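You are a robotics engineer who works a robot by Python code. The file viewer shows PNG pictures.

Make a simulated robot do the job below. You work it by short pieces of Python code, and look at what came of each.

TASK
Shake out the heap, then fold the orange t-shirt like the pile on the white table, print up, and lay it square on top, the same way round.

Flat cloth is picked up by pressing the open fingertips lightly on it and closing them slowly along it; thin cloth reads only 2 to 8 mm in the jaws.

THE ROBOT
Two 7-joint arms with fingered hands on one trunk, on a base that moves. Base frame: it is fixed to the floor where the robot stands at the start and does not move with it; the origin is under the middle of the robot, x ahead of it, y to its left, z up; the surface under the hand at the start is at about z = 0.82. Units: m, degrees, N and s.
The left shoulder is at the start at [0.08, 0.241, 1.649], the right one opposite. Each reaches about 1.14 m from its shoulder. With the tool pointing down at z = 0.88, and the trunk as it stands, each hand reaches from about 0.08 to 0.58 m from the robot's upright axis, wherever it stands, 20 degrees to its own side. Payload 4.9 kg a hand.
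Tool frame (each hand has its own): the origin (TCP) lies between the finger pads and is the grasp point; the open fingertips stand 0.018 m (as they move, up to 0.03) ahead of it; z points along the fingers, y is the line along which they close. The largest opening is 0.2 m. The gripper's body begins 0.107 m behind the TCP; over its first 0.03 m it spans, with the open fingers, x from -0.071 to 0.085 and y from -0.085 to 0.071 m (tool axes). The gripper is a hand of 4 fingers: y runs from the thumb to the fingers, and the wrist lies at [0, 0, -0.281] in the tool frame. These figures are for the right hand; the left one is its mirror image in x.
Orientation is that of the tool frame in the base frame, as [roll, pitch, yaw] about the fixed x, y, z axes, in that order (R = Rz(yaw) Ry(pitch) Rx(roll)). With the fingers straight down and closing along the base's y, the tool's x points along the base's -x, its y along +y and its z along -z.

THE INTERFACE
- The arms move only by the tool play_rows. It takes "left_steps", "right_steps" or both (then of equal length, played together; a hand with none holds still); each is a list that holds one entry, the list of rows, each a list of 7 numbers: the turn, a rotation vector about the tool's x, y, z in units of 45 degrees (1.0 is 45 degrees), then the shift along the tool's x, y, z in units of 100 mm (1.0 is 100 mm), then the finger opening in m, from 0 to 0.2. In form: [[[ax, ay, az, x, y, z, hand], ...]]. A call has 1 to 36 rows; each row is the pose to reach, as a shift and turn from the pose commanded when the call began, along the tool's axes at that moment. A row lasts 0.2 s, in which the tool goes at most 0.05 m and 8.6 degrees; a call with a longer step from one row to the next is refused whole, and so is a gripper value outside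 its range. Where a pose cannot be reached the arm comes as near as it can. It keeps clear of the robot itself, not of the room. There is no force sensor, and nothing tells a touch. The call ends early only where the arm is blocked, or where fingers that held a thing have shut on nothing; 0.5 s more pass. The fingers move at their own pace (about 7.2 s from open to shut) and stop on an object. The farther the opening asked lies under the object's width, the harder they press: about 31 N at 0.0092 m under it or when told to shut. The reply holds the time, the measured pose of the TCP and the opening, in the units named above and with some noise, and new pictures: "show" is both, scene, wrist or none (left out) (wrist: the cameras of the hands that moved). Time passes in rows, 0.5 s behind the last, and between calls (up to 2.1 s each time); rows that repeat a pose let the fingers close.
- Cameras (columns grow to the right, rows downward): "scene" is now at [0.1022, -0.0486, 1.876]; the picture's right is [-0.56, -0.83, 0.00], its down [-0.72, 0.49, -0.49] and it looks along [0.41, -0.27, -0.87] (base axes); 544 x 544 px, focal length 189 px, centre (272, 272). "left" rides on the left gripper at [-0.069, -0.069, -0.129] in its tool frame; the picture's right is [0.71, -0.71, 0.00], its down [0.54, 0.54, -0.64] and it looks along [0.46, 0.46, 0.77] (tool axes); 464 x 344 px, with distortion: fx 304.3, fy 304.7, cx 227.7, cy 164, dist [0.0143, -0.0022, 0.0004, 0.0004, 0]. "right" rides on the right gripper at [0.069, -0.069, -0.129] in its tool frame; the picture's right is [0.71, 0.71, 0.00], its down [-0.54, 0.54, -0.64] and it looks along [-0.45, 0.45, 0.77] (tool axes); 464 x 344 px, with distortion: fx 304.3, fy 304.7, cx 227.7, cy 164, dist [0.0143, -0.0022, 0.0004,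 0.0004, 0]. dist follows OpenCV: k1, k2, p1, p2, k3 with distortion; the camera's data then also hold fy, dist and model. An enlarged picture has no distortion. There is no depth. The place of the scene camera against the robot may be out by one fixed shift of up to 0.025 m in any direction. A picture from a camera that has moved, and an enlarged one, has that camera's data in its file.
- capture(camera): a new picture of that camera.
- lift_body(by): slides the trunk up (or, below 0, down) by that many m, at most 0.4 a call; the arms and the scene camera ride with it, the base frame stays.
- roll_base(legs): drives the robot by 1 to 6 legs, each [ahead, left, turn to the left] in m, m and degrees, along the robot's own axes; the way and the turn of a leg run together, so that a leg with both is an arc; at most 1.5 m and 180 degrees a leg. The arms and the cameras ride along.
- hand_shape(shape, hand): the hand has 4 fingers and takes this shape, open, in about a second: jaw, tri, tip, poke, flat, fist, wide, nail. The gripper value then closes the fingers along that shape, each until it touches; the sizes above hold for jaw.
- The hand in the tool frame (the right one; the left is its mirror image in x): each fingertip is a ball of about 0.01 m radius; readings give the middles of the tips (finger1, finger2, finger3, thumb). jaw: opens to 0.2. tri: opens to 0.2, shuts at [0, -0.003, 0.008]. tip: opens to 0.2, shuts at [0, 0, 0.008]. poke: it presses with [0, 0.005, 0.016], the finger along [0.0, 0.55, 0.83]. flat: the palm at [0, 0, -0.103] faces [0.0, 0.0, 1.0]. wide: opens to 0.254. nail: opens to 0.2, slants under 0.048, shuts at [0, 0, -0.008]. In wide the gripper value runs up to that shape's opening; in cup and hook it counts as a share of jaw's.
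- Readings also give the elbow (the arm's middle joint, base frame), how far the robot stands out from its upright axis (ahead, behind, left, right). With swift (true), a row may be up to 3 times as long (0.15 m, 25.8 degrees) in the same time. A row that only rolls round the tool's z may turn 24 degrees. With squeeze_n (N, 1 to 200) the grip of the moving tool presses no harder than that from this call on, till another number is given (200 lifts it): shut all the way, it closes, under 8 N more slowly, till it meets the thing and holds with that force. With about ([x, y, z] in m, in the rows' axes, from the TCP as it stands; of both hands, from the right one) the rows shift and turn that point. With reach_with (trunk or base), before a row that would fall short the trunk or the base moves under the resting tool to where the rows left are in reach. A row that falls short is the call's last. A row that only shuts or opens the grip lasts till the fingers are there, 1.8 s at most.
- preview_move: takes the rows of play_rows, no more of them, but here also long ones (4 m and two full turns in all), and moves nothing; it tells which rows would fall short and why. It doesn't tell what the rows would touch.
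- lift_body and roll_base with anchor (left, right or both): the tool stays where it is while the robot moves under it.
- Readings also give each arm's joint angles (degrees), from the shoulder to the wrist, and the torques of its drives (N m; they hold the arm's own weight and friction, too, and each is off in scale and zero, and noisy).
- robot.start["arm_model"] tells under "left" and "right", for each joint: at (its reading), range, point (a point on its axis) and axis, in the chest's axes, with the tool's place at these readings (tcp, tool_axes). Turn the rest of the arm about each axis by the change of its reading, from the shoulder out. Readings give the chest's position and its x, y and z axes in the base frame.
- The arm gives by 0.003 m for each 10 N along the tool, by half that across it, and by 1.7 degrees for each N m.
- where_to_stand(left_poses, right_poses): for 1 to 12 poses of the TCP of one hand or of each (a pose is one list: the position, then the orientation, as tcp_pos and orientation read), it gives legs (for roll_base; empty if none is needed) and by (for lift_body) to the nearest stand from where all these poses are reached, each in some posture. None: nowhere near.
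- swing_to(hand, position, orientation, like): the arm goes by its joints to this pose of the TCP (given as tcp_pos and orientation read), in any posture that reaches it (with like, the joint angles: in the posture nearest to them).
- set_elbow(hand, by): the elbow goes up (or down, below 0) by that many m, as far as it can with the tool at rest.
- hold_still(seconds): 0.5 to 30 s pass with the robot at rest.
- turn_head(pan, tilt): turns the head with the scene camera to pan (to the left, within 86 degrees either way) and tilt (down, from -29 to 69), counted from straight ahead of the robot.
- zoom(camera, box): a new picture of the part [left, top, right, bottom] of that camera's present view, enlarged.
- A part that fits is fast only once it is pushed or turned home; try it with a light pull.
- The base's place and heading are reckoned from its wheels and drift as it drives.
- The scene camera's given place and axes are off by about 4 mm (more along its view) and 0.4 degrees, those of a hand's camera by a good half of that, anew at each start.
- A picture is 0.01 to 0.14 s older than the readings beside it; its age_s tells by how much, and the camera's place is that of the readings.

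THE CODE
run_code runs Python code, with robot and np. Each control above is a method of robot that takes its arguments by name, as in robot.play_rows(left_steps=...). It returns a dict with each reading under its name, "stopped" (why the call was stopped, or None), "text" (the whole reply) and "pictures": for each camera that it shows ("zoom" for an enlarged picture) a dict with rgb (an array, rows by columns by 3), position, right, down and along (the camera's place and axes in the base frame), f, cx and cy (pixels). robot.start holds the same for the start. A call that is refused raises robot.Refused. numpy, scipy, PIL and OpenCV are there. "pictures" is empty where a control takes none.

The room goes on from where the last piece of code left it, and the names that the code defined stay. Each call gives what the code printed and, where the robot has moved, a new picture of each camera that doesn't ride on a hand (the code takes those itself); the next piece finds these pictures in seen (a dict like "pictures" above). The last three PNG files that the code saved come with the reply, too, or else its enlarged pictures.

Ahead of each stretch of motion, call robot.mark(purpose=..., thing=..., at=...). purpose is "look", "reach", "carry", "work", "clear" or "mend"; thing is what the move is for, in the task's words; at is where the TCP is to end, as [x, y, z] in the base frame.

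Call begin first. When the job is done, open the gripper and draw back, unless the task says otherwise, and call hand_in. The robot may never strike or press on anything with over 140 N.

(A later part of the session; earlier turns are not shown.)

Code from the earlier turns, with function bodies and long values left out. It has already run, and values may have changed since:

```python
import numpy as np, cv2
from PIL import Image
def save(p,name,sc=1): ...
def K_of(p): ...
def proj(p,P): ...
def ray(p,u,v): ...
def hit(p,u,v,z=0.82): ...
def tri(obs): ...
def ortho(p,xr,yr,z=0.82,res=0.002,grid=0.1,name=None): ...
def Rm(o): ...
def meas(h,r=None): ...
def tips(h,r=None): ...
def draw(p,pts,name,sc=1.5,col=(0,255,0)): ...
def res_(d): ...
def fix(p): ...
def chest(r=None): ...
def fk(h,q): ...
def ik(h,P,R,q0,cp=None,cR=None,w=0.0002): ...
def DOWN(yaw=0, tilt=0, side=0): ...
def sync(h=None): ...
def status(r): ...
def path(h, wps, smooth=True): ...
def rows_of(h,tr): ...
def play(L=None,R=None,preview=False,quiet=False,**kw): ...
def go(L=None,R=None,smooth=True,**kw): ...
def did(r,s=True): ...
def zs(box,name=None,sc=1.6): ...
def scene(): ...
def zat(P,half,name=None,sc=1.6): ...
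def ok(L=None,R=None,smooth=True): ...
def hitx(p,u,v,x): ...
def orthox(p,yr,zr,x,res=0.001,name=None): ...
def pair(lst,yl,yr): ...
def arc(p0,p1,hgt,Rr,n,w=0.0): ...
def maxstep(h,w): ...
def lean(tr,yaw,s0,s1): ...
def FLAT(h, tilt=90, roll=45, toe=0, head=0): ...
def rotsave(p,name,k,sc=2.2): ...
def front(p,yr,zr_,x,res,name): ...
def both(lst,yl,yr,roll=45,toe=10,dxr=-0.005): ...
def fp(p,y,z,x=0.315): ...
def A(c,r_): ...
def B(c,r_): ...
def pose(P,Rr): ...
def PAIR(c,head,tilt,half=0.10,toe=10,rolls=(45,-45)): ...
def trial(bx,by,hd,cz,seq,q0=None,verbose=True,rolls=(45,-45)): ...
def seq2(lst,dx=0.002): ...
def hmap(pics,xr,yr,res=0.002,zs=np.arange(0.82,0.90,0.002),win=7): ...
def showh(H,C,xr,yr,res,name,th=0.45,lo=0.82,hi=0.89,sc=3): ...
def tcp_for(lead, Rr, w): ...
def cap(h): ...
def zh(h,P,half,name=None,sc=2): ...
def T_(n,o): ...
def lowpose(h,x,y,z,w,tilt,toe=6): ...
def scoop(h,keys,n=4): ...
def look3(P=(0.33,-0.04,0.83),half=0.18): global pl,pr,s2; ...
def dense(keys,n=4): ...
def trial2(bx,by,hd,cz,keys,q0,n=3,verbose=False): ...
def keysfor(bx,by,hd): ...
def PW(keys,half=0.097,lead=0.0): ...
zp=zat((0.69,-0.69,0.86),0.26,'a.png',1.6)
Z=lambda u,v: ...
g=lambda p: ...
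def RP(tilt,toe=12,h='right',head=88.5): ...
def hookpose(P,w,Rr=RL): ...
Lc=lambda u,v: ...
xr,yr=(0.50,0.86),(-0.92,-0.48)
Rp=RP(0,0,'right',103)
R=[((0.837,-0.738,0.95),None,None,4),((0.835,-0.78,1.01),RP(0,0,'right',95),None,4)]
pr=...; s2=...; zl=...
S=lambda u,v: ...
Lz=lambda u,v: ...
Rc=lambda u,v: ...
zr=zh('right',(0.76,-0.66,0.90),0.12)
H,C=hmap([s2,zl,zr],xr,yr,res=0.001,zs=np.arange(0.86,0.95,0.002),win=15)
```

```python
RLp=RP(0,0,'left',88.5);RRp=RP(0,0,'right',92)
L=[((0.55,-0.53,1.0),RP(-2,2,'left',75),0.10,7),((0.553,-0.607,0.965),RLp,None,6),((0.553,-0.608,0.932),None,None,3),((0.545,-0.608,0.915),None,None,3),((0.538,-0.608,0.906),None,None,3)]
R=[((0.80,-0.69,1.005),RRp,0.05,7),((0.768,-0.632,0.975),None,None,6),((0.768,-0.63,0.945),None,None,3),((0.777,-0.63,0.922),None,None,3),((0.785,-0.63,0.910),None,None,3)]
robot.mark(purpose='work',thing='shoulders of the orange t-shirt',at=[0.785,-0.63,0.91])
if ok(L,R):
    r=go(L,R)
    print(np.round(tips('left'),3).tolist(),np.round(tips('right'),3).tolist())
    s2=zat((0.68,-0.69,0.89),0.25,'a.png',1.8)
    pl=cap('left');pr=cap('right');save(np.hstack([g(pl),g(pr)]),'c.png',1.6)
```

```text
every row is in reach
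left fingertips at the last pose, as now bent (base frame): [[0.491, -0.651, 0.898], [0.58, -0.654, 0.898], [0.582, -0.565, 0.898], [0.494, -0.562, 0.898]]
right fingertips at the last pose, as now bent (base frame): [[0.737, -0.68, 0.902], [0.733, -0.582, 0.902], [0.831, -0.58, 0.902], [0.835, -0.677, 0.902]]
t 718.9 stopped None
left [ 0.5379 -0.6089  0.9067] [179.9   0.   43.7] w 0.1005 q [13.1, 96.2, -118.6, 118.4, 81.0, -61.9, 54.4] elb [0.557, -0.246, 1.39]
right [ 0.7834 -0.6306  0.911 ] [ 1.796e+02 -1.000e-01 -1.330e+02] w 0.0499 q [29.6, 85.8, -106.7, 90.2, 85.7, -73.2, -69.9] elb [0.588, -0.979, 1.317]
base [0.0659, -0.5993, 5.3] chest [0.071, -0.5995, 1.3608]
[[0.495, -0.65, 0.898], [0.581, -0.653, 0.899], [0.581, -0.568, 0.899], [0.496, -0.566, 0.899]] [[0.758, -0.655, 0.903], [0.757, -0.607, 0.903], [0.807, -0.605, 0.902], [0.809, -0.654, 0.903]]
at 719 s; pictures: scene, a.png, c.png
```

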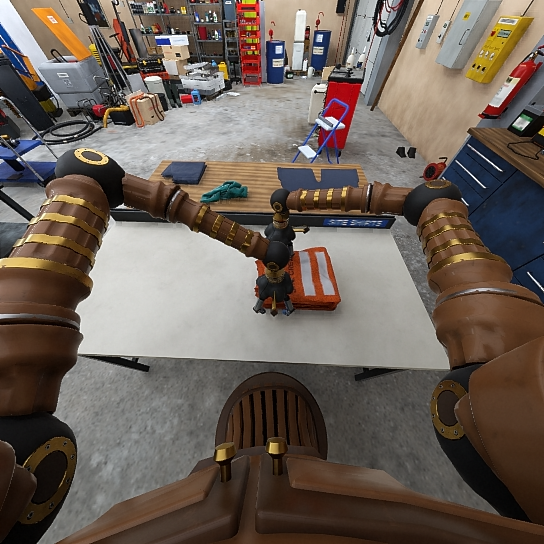

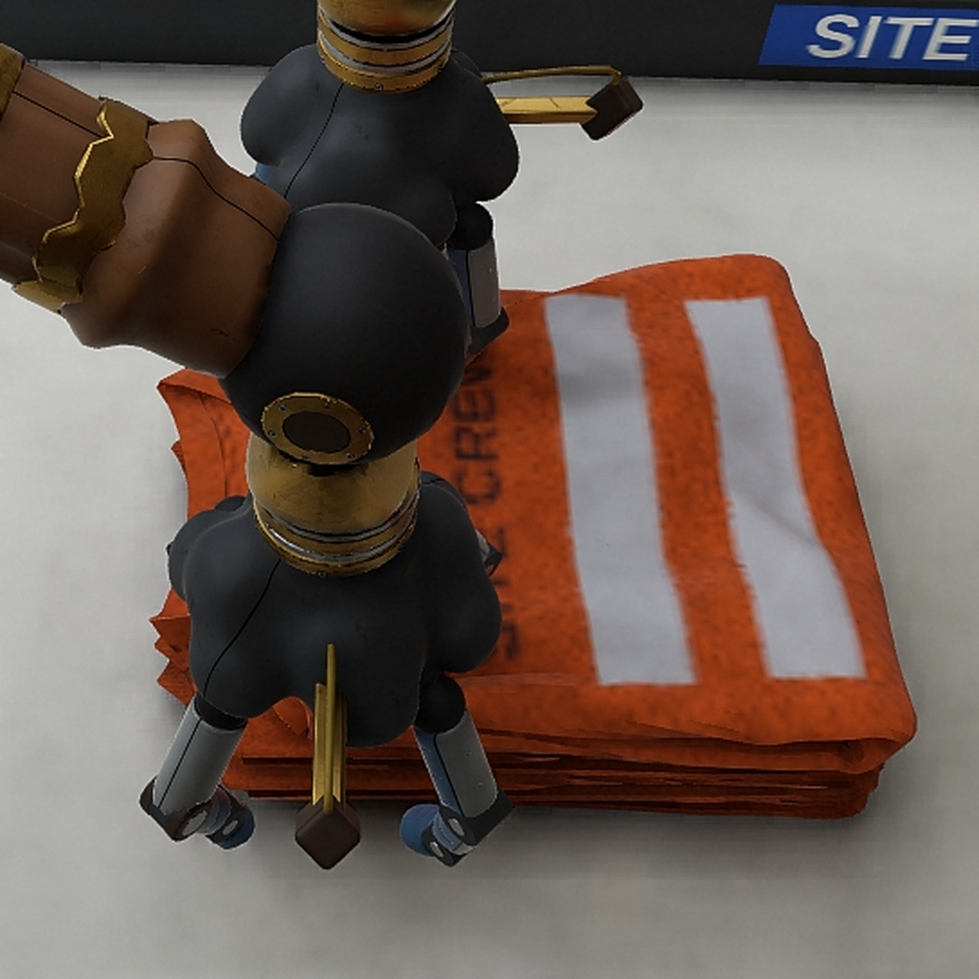

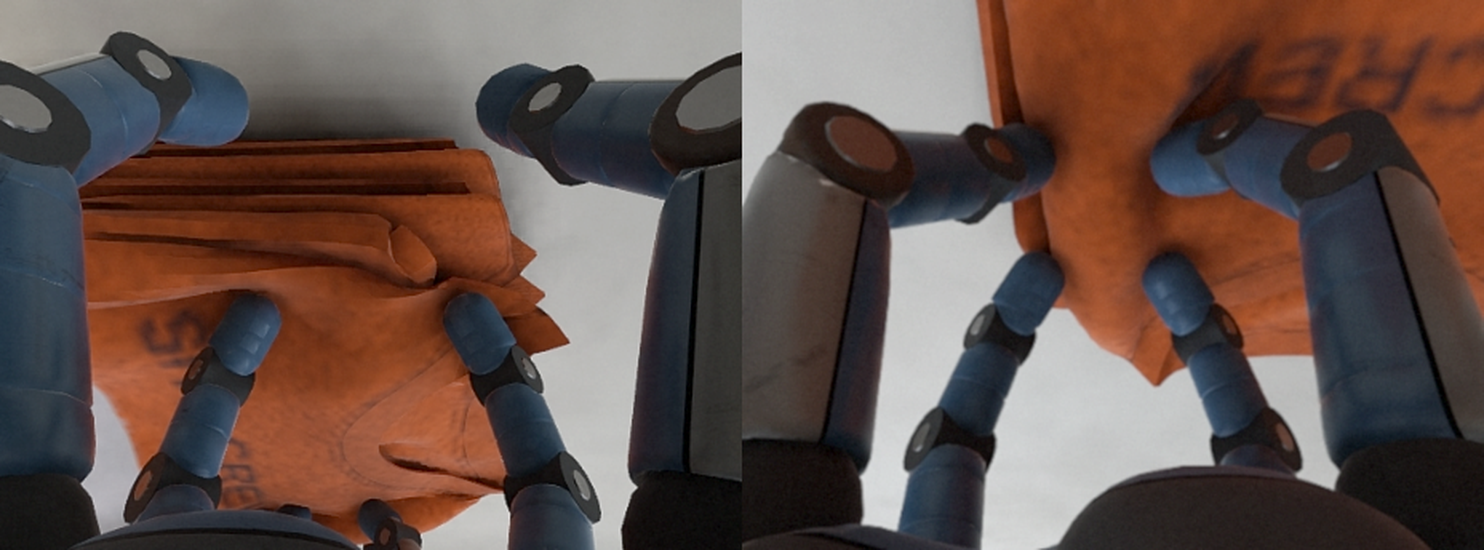

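```python
robot.mark(purpose='clear',thing='orange t-shirt',at=[0.52,-0.34,1.05])
L=[((0.537,-0.607,0.955),None,None,4),((0.53,-0.52,1.02),RP(0,2,'left',72),None,6),((0.52,-0.34,1.05),RP(-3,5,'left',40),None,9)]
R=[((0.786,-0.631,0.96),None,0.05,4),((0.77,-0.74,1.035),RP(0,0,'right',85),0.10,6),((0.69,-1.02,1.05),RP(0,0,'right',80),0.10,11)]
print(maxstep('right',R))
if ok(L,R):
    r=go(L,R)
    s2=zat((0.68,-0.70,0.89),0.25,'a.png',1.8)
    zl=zh('left',(0.69,-0.68,0.89),0.17);zr=zh('right',(0.69,-0.75,0.89),0.17);save(g(zl),'b.png',2);save(g(zr),'c.png',2)
```

```text
0.031377514259298425
every row is in reach
left fingertips at the last pose, as now bent (base frame): [[0.459, -0.336, 1.04], [0.514, -0.401, 1.048], [0.579, -0.346, 1.044], [0.524, -0.281, 1.036]]
right fingertips at the last pose, as now bent (base frame): [[0.659, -1.039, 1.041], [0.669, -0.991, 1.041], [0.717, -1.0, 1.041], [0.709, -1.049, 1.041]]
t 724.2 stopped None
left [ 0.5193 -0.3406  1.0507] [174.3  -1.4  -4.9] w 0.0998 q [61.6, 107.7, -104.1, 137.3, 93.5, -61.9, -27.6] elb [0.328, 0.027, 1.487]
right [ 0.6888 -1.02    1.0491] [ 180.     0.3 -144.8] w 0.0996 q [77.3, 97.8, -99.7, 111.9, 93.6, -77.6, -86.4] elb [0.341, -1.242, 1.415]
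base [0.0659, -0.5994, 5.3] chest [0.0694, -0.5994, 1.361]
at 724 s; pictures: scene, a.png, b.png, c.png
```

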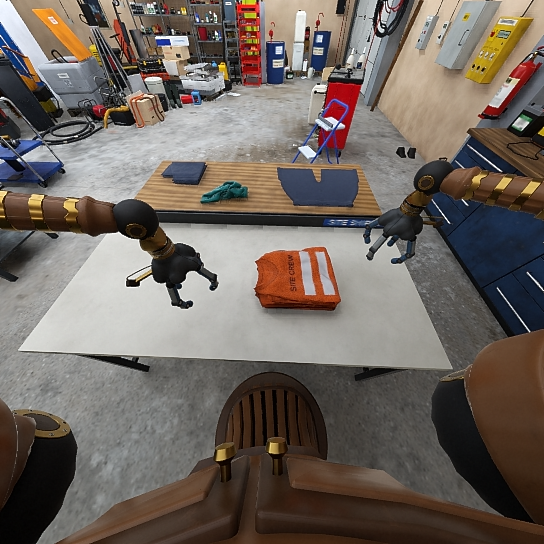

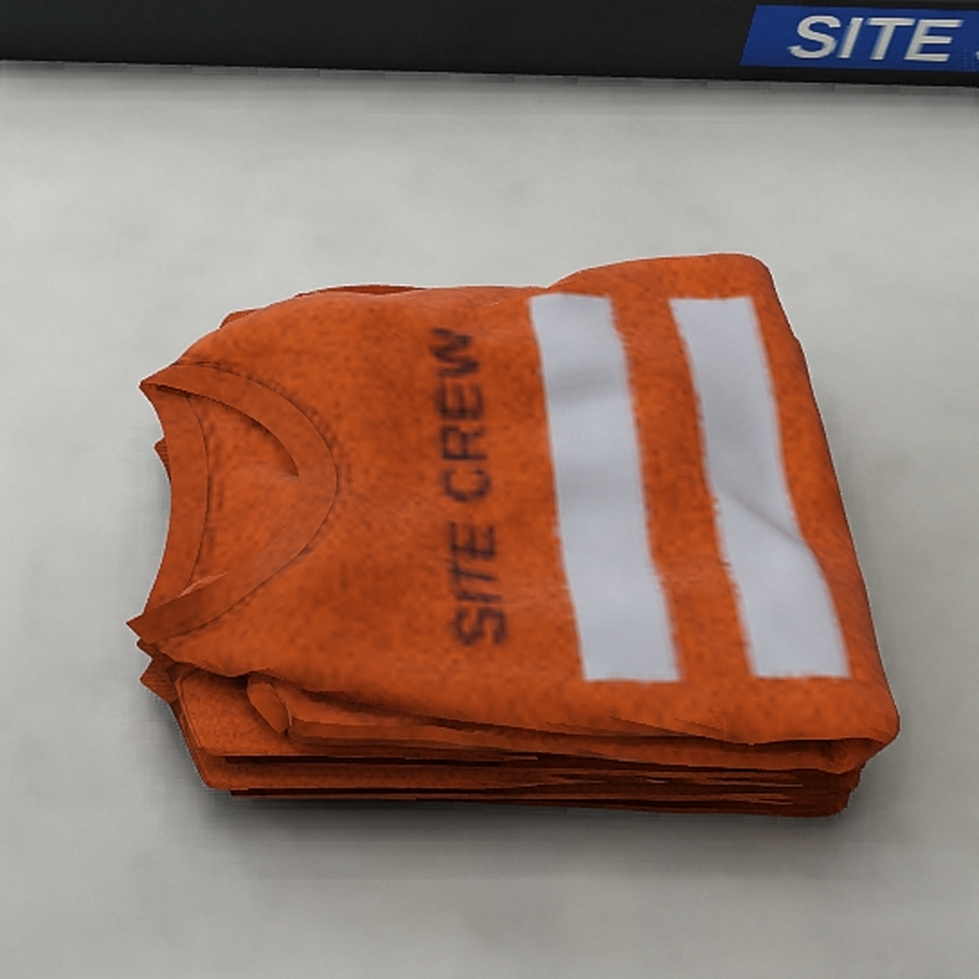

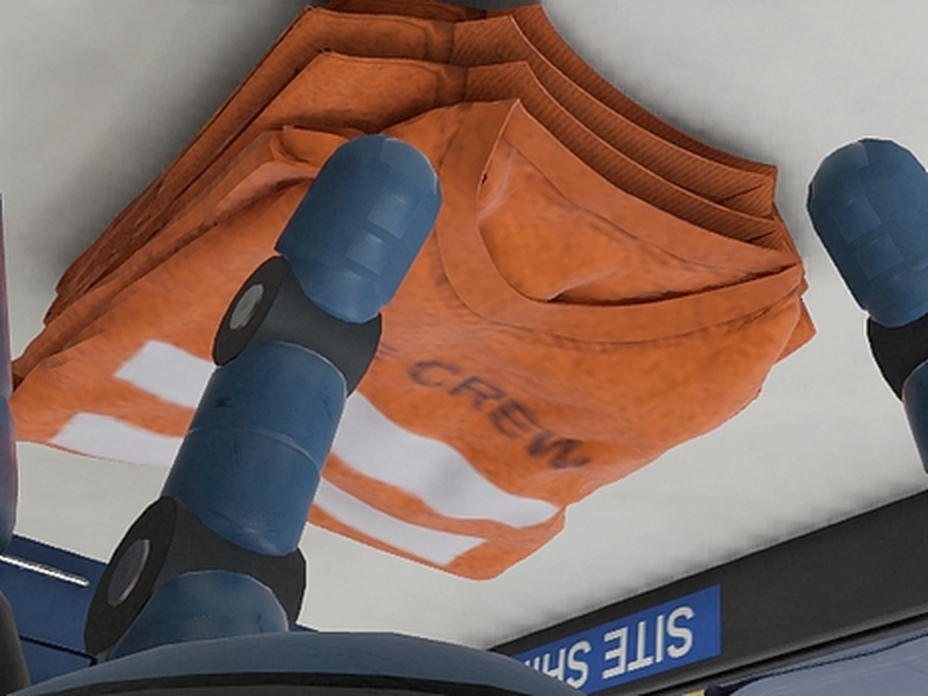

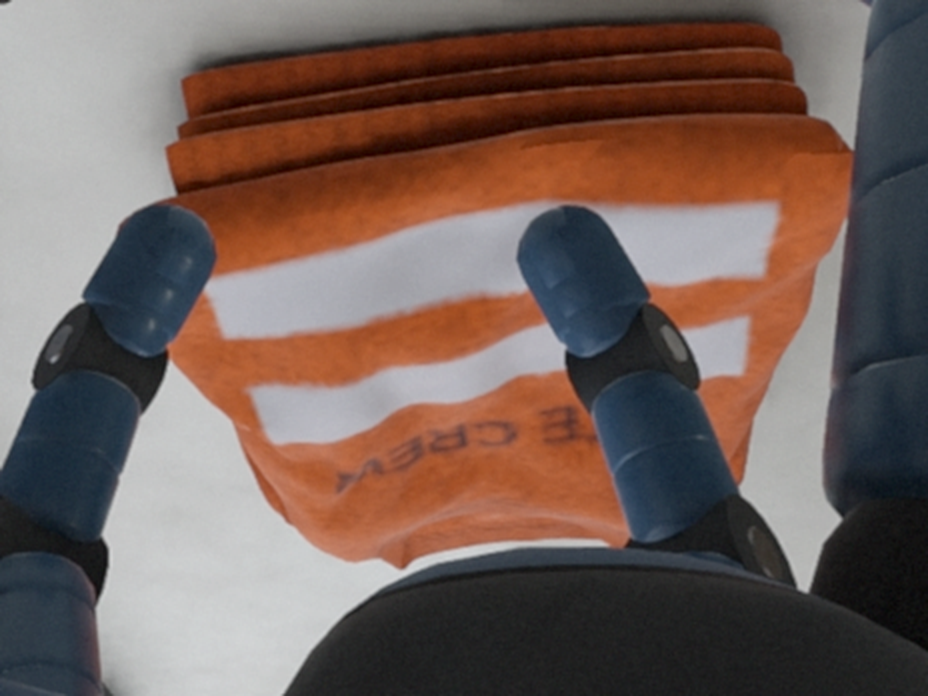

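```python
S=lambda u,v:(s2,u/1.8,v/1.8);Lz=lambda u,v:(zl,u/2,v/2);Rz_=lambda u,v:(zr,u/2,v/2)
T_('near collar tip',[S(126,623),Lz(517,99)]);T_('far collar tip',[S(139,383),Lz(802,264),Rz_(402,570)])
T_('pile near tip',[S(137,645),Lz(525,62)])
T_('stripe2 near end',[S(851,677),Rz_(780,204)]);T_('stripe2 far end',[S(749,296),Rz_(205,283)])
T_('stripe1 near',[S(586,680),Rz_(743,376),Lz(152,340)]);T_('stripe1 far',[S(529,296),Rz_(273,443),Lz(560,510)])
T_('near fold corner',[S(899,725),Rz_(850,148)]);T_('far fold corner',[S(766,263),Rz_(125,220)])
o1=ortho(zp,(0.48,0.90),(-0.95,-0.45),z=0.872,res=0.0007,grid=0.05);o2=ortho(s2,(0.48,0.90),(-0.95,-0.45),z=0.903,res=0.0007,grid=0.05)
Image.fromarray(np.hstack([o1,o2])).save('a.png')
```

```text
near collar tip [ 0.6039 -0.5193  0.888 ] [0.0008 0.0008]
far collar tip [ 0.7562 -0.5188  0.8843] [0.0027 0.0032 0.002 ]
pile near tip [ 0.6061 -0.5228  0.8635] [0.0014 0.0014]
stripe2 near end [ 0.5605 -0.8547  0.918 ] [0.0015 0.0015]
stripe2 far end [ 0.7901 -0.8445  0.9157] [0.0001 0.0001]
stripe1 near [ 0.5625 -0.737   0.9121] [0.0025 0.0018 0.0024]
stripe1 far [ 0.7889 -0.7281  0.9194] [0.0028 0.0021 0.0034]
near fold corner [ 0.5374 -0.8739  0.9137] [0.0003 0.0003]
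far fold corner [ 0.8253 -0.8645  0.8968] [0.0045 0.0045]
at 724 s; pictures: a.png
```

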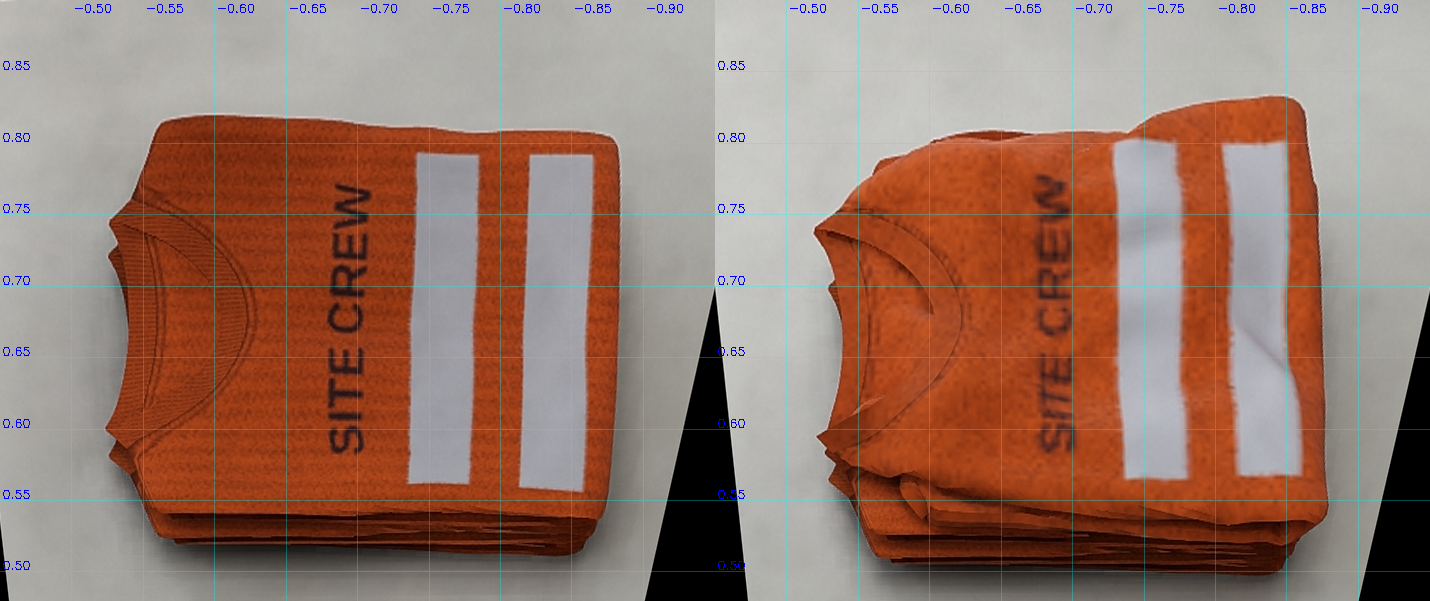

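Request:
hand_in()

```text
Handed in.
```

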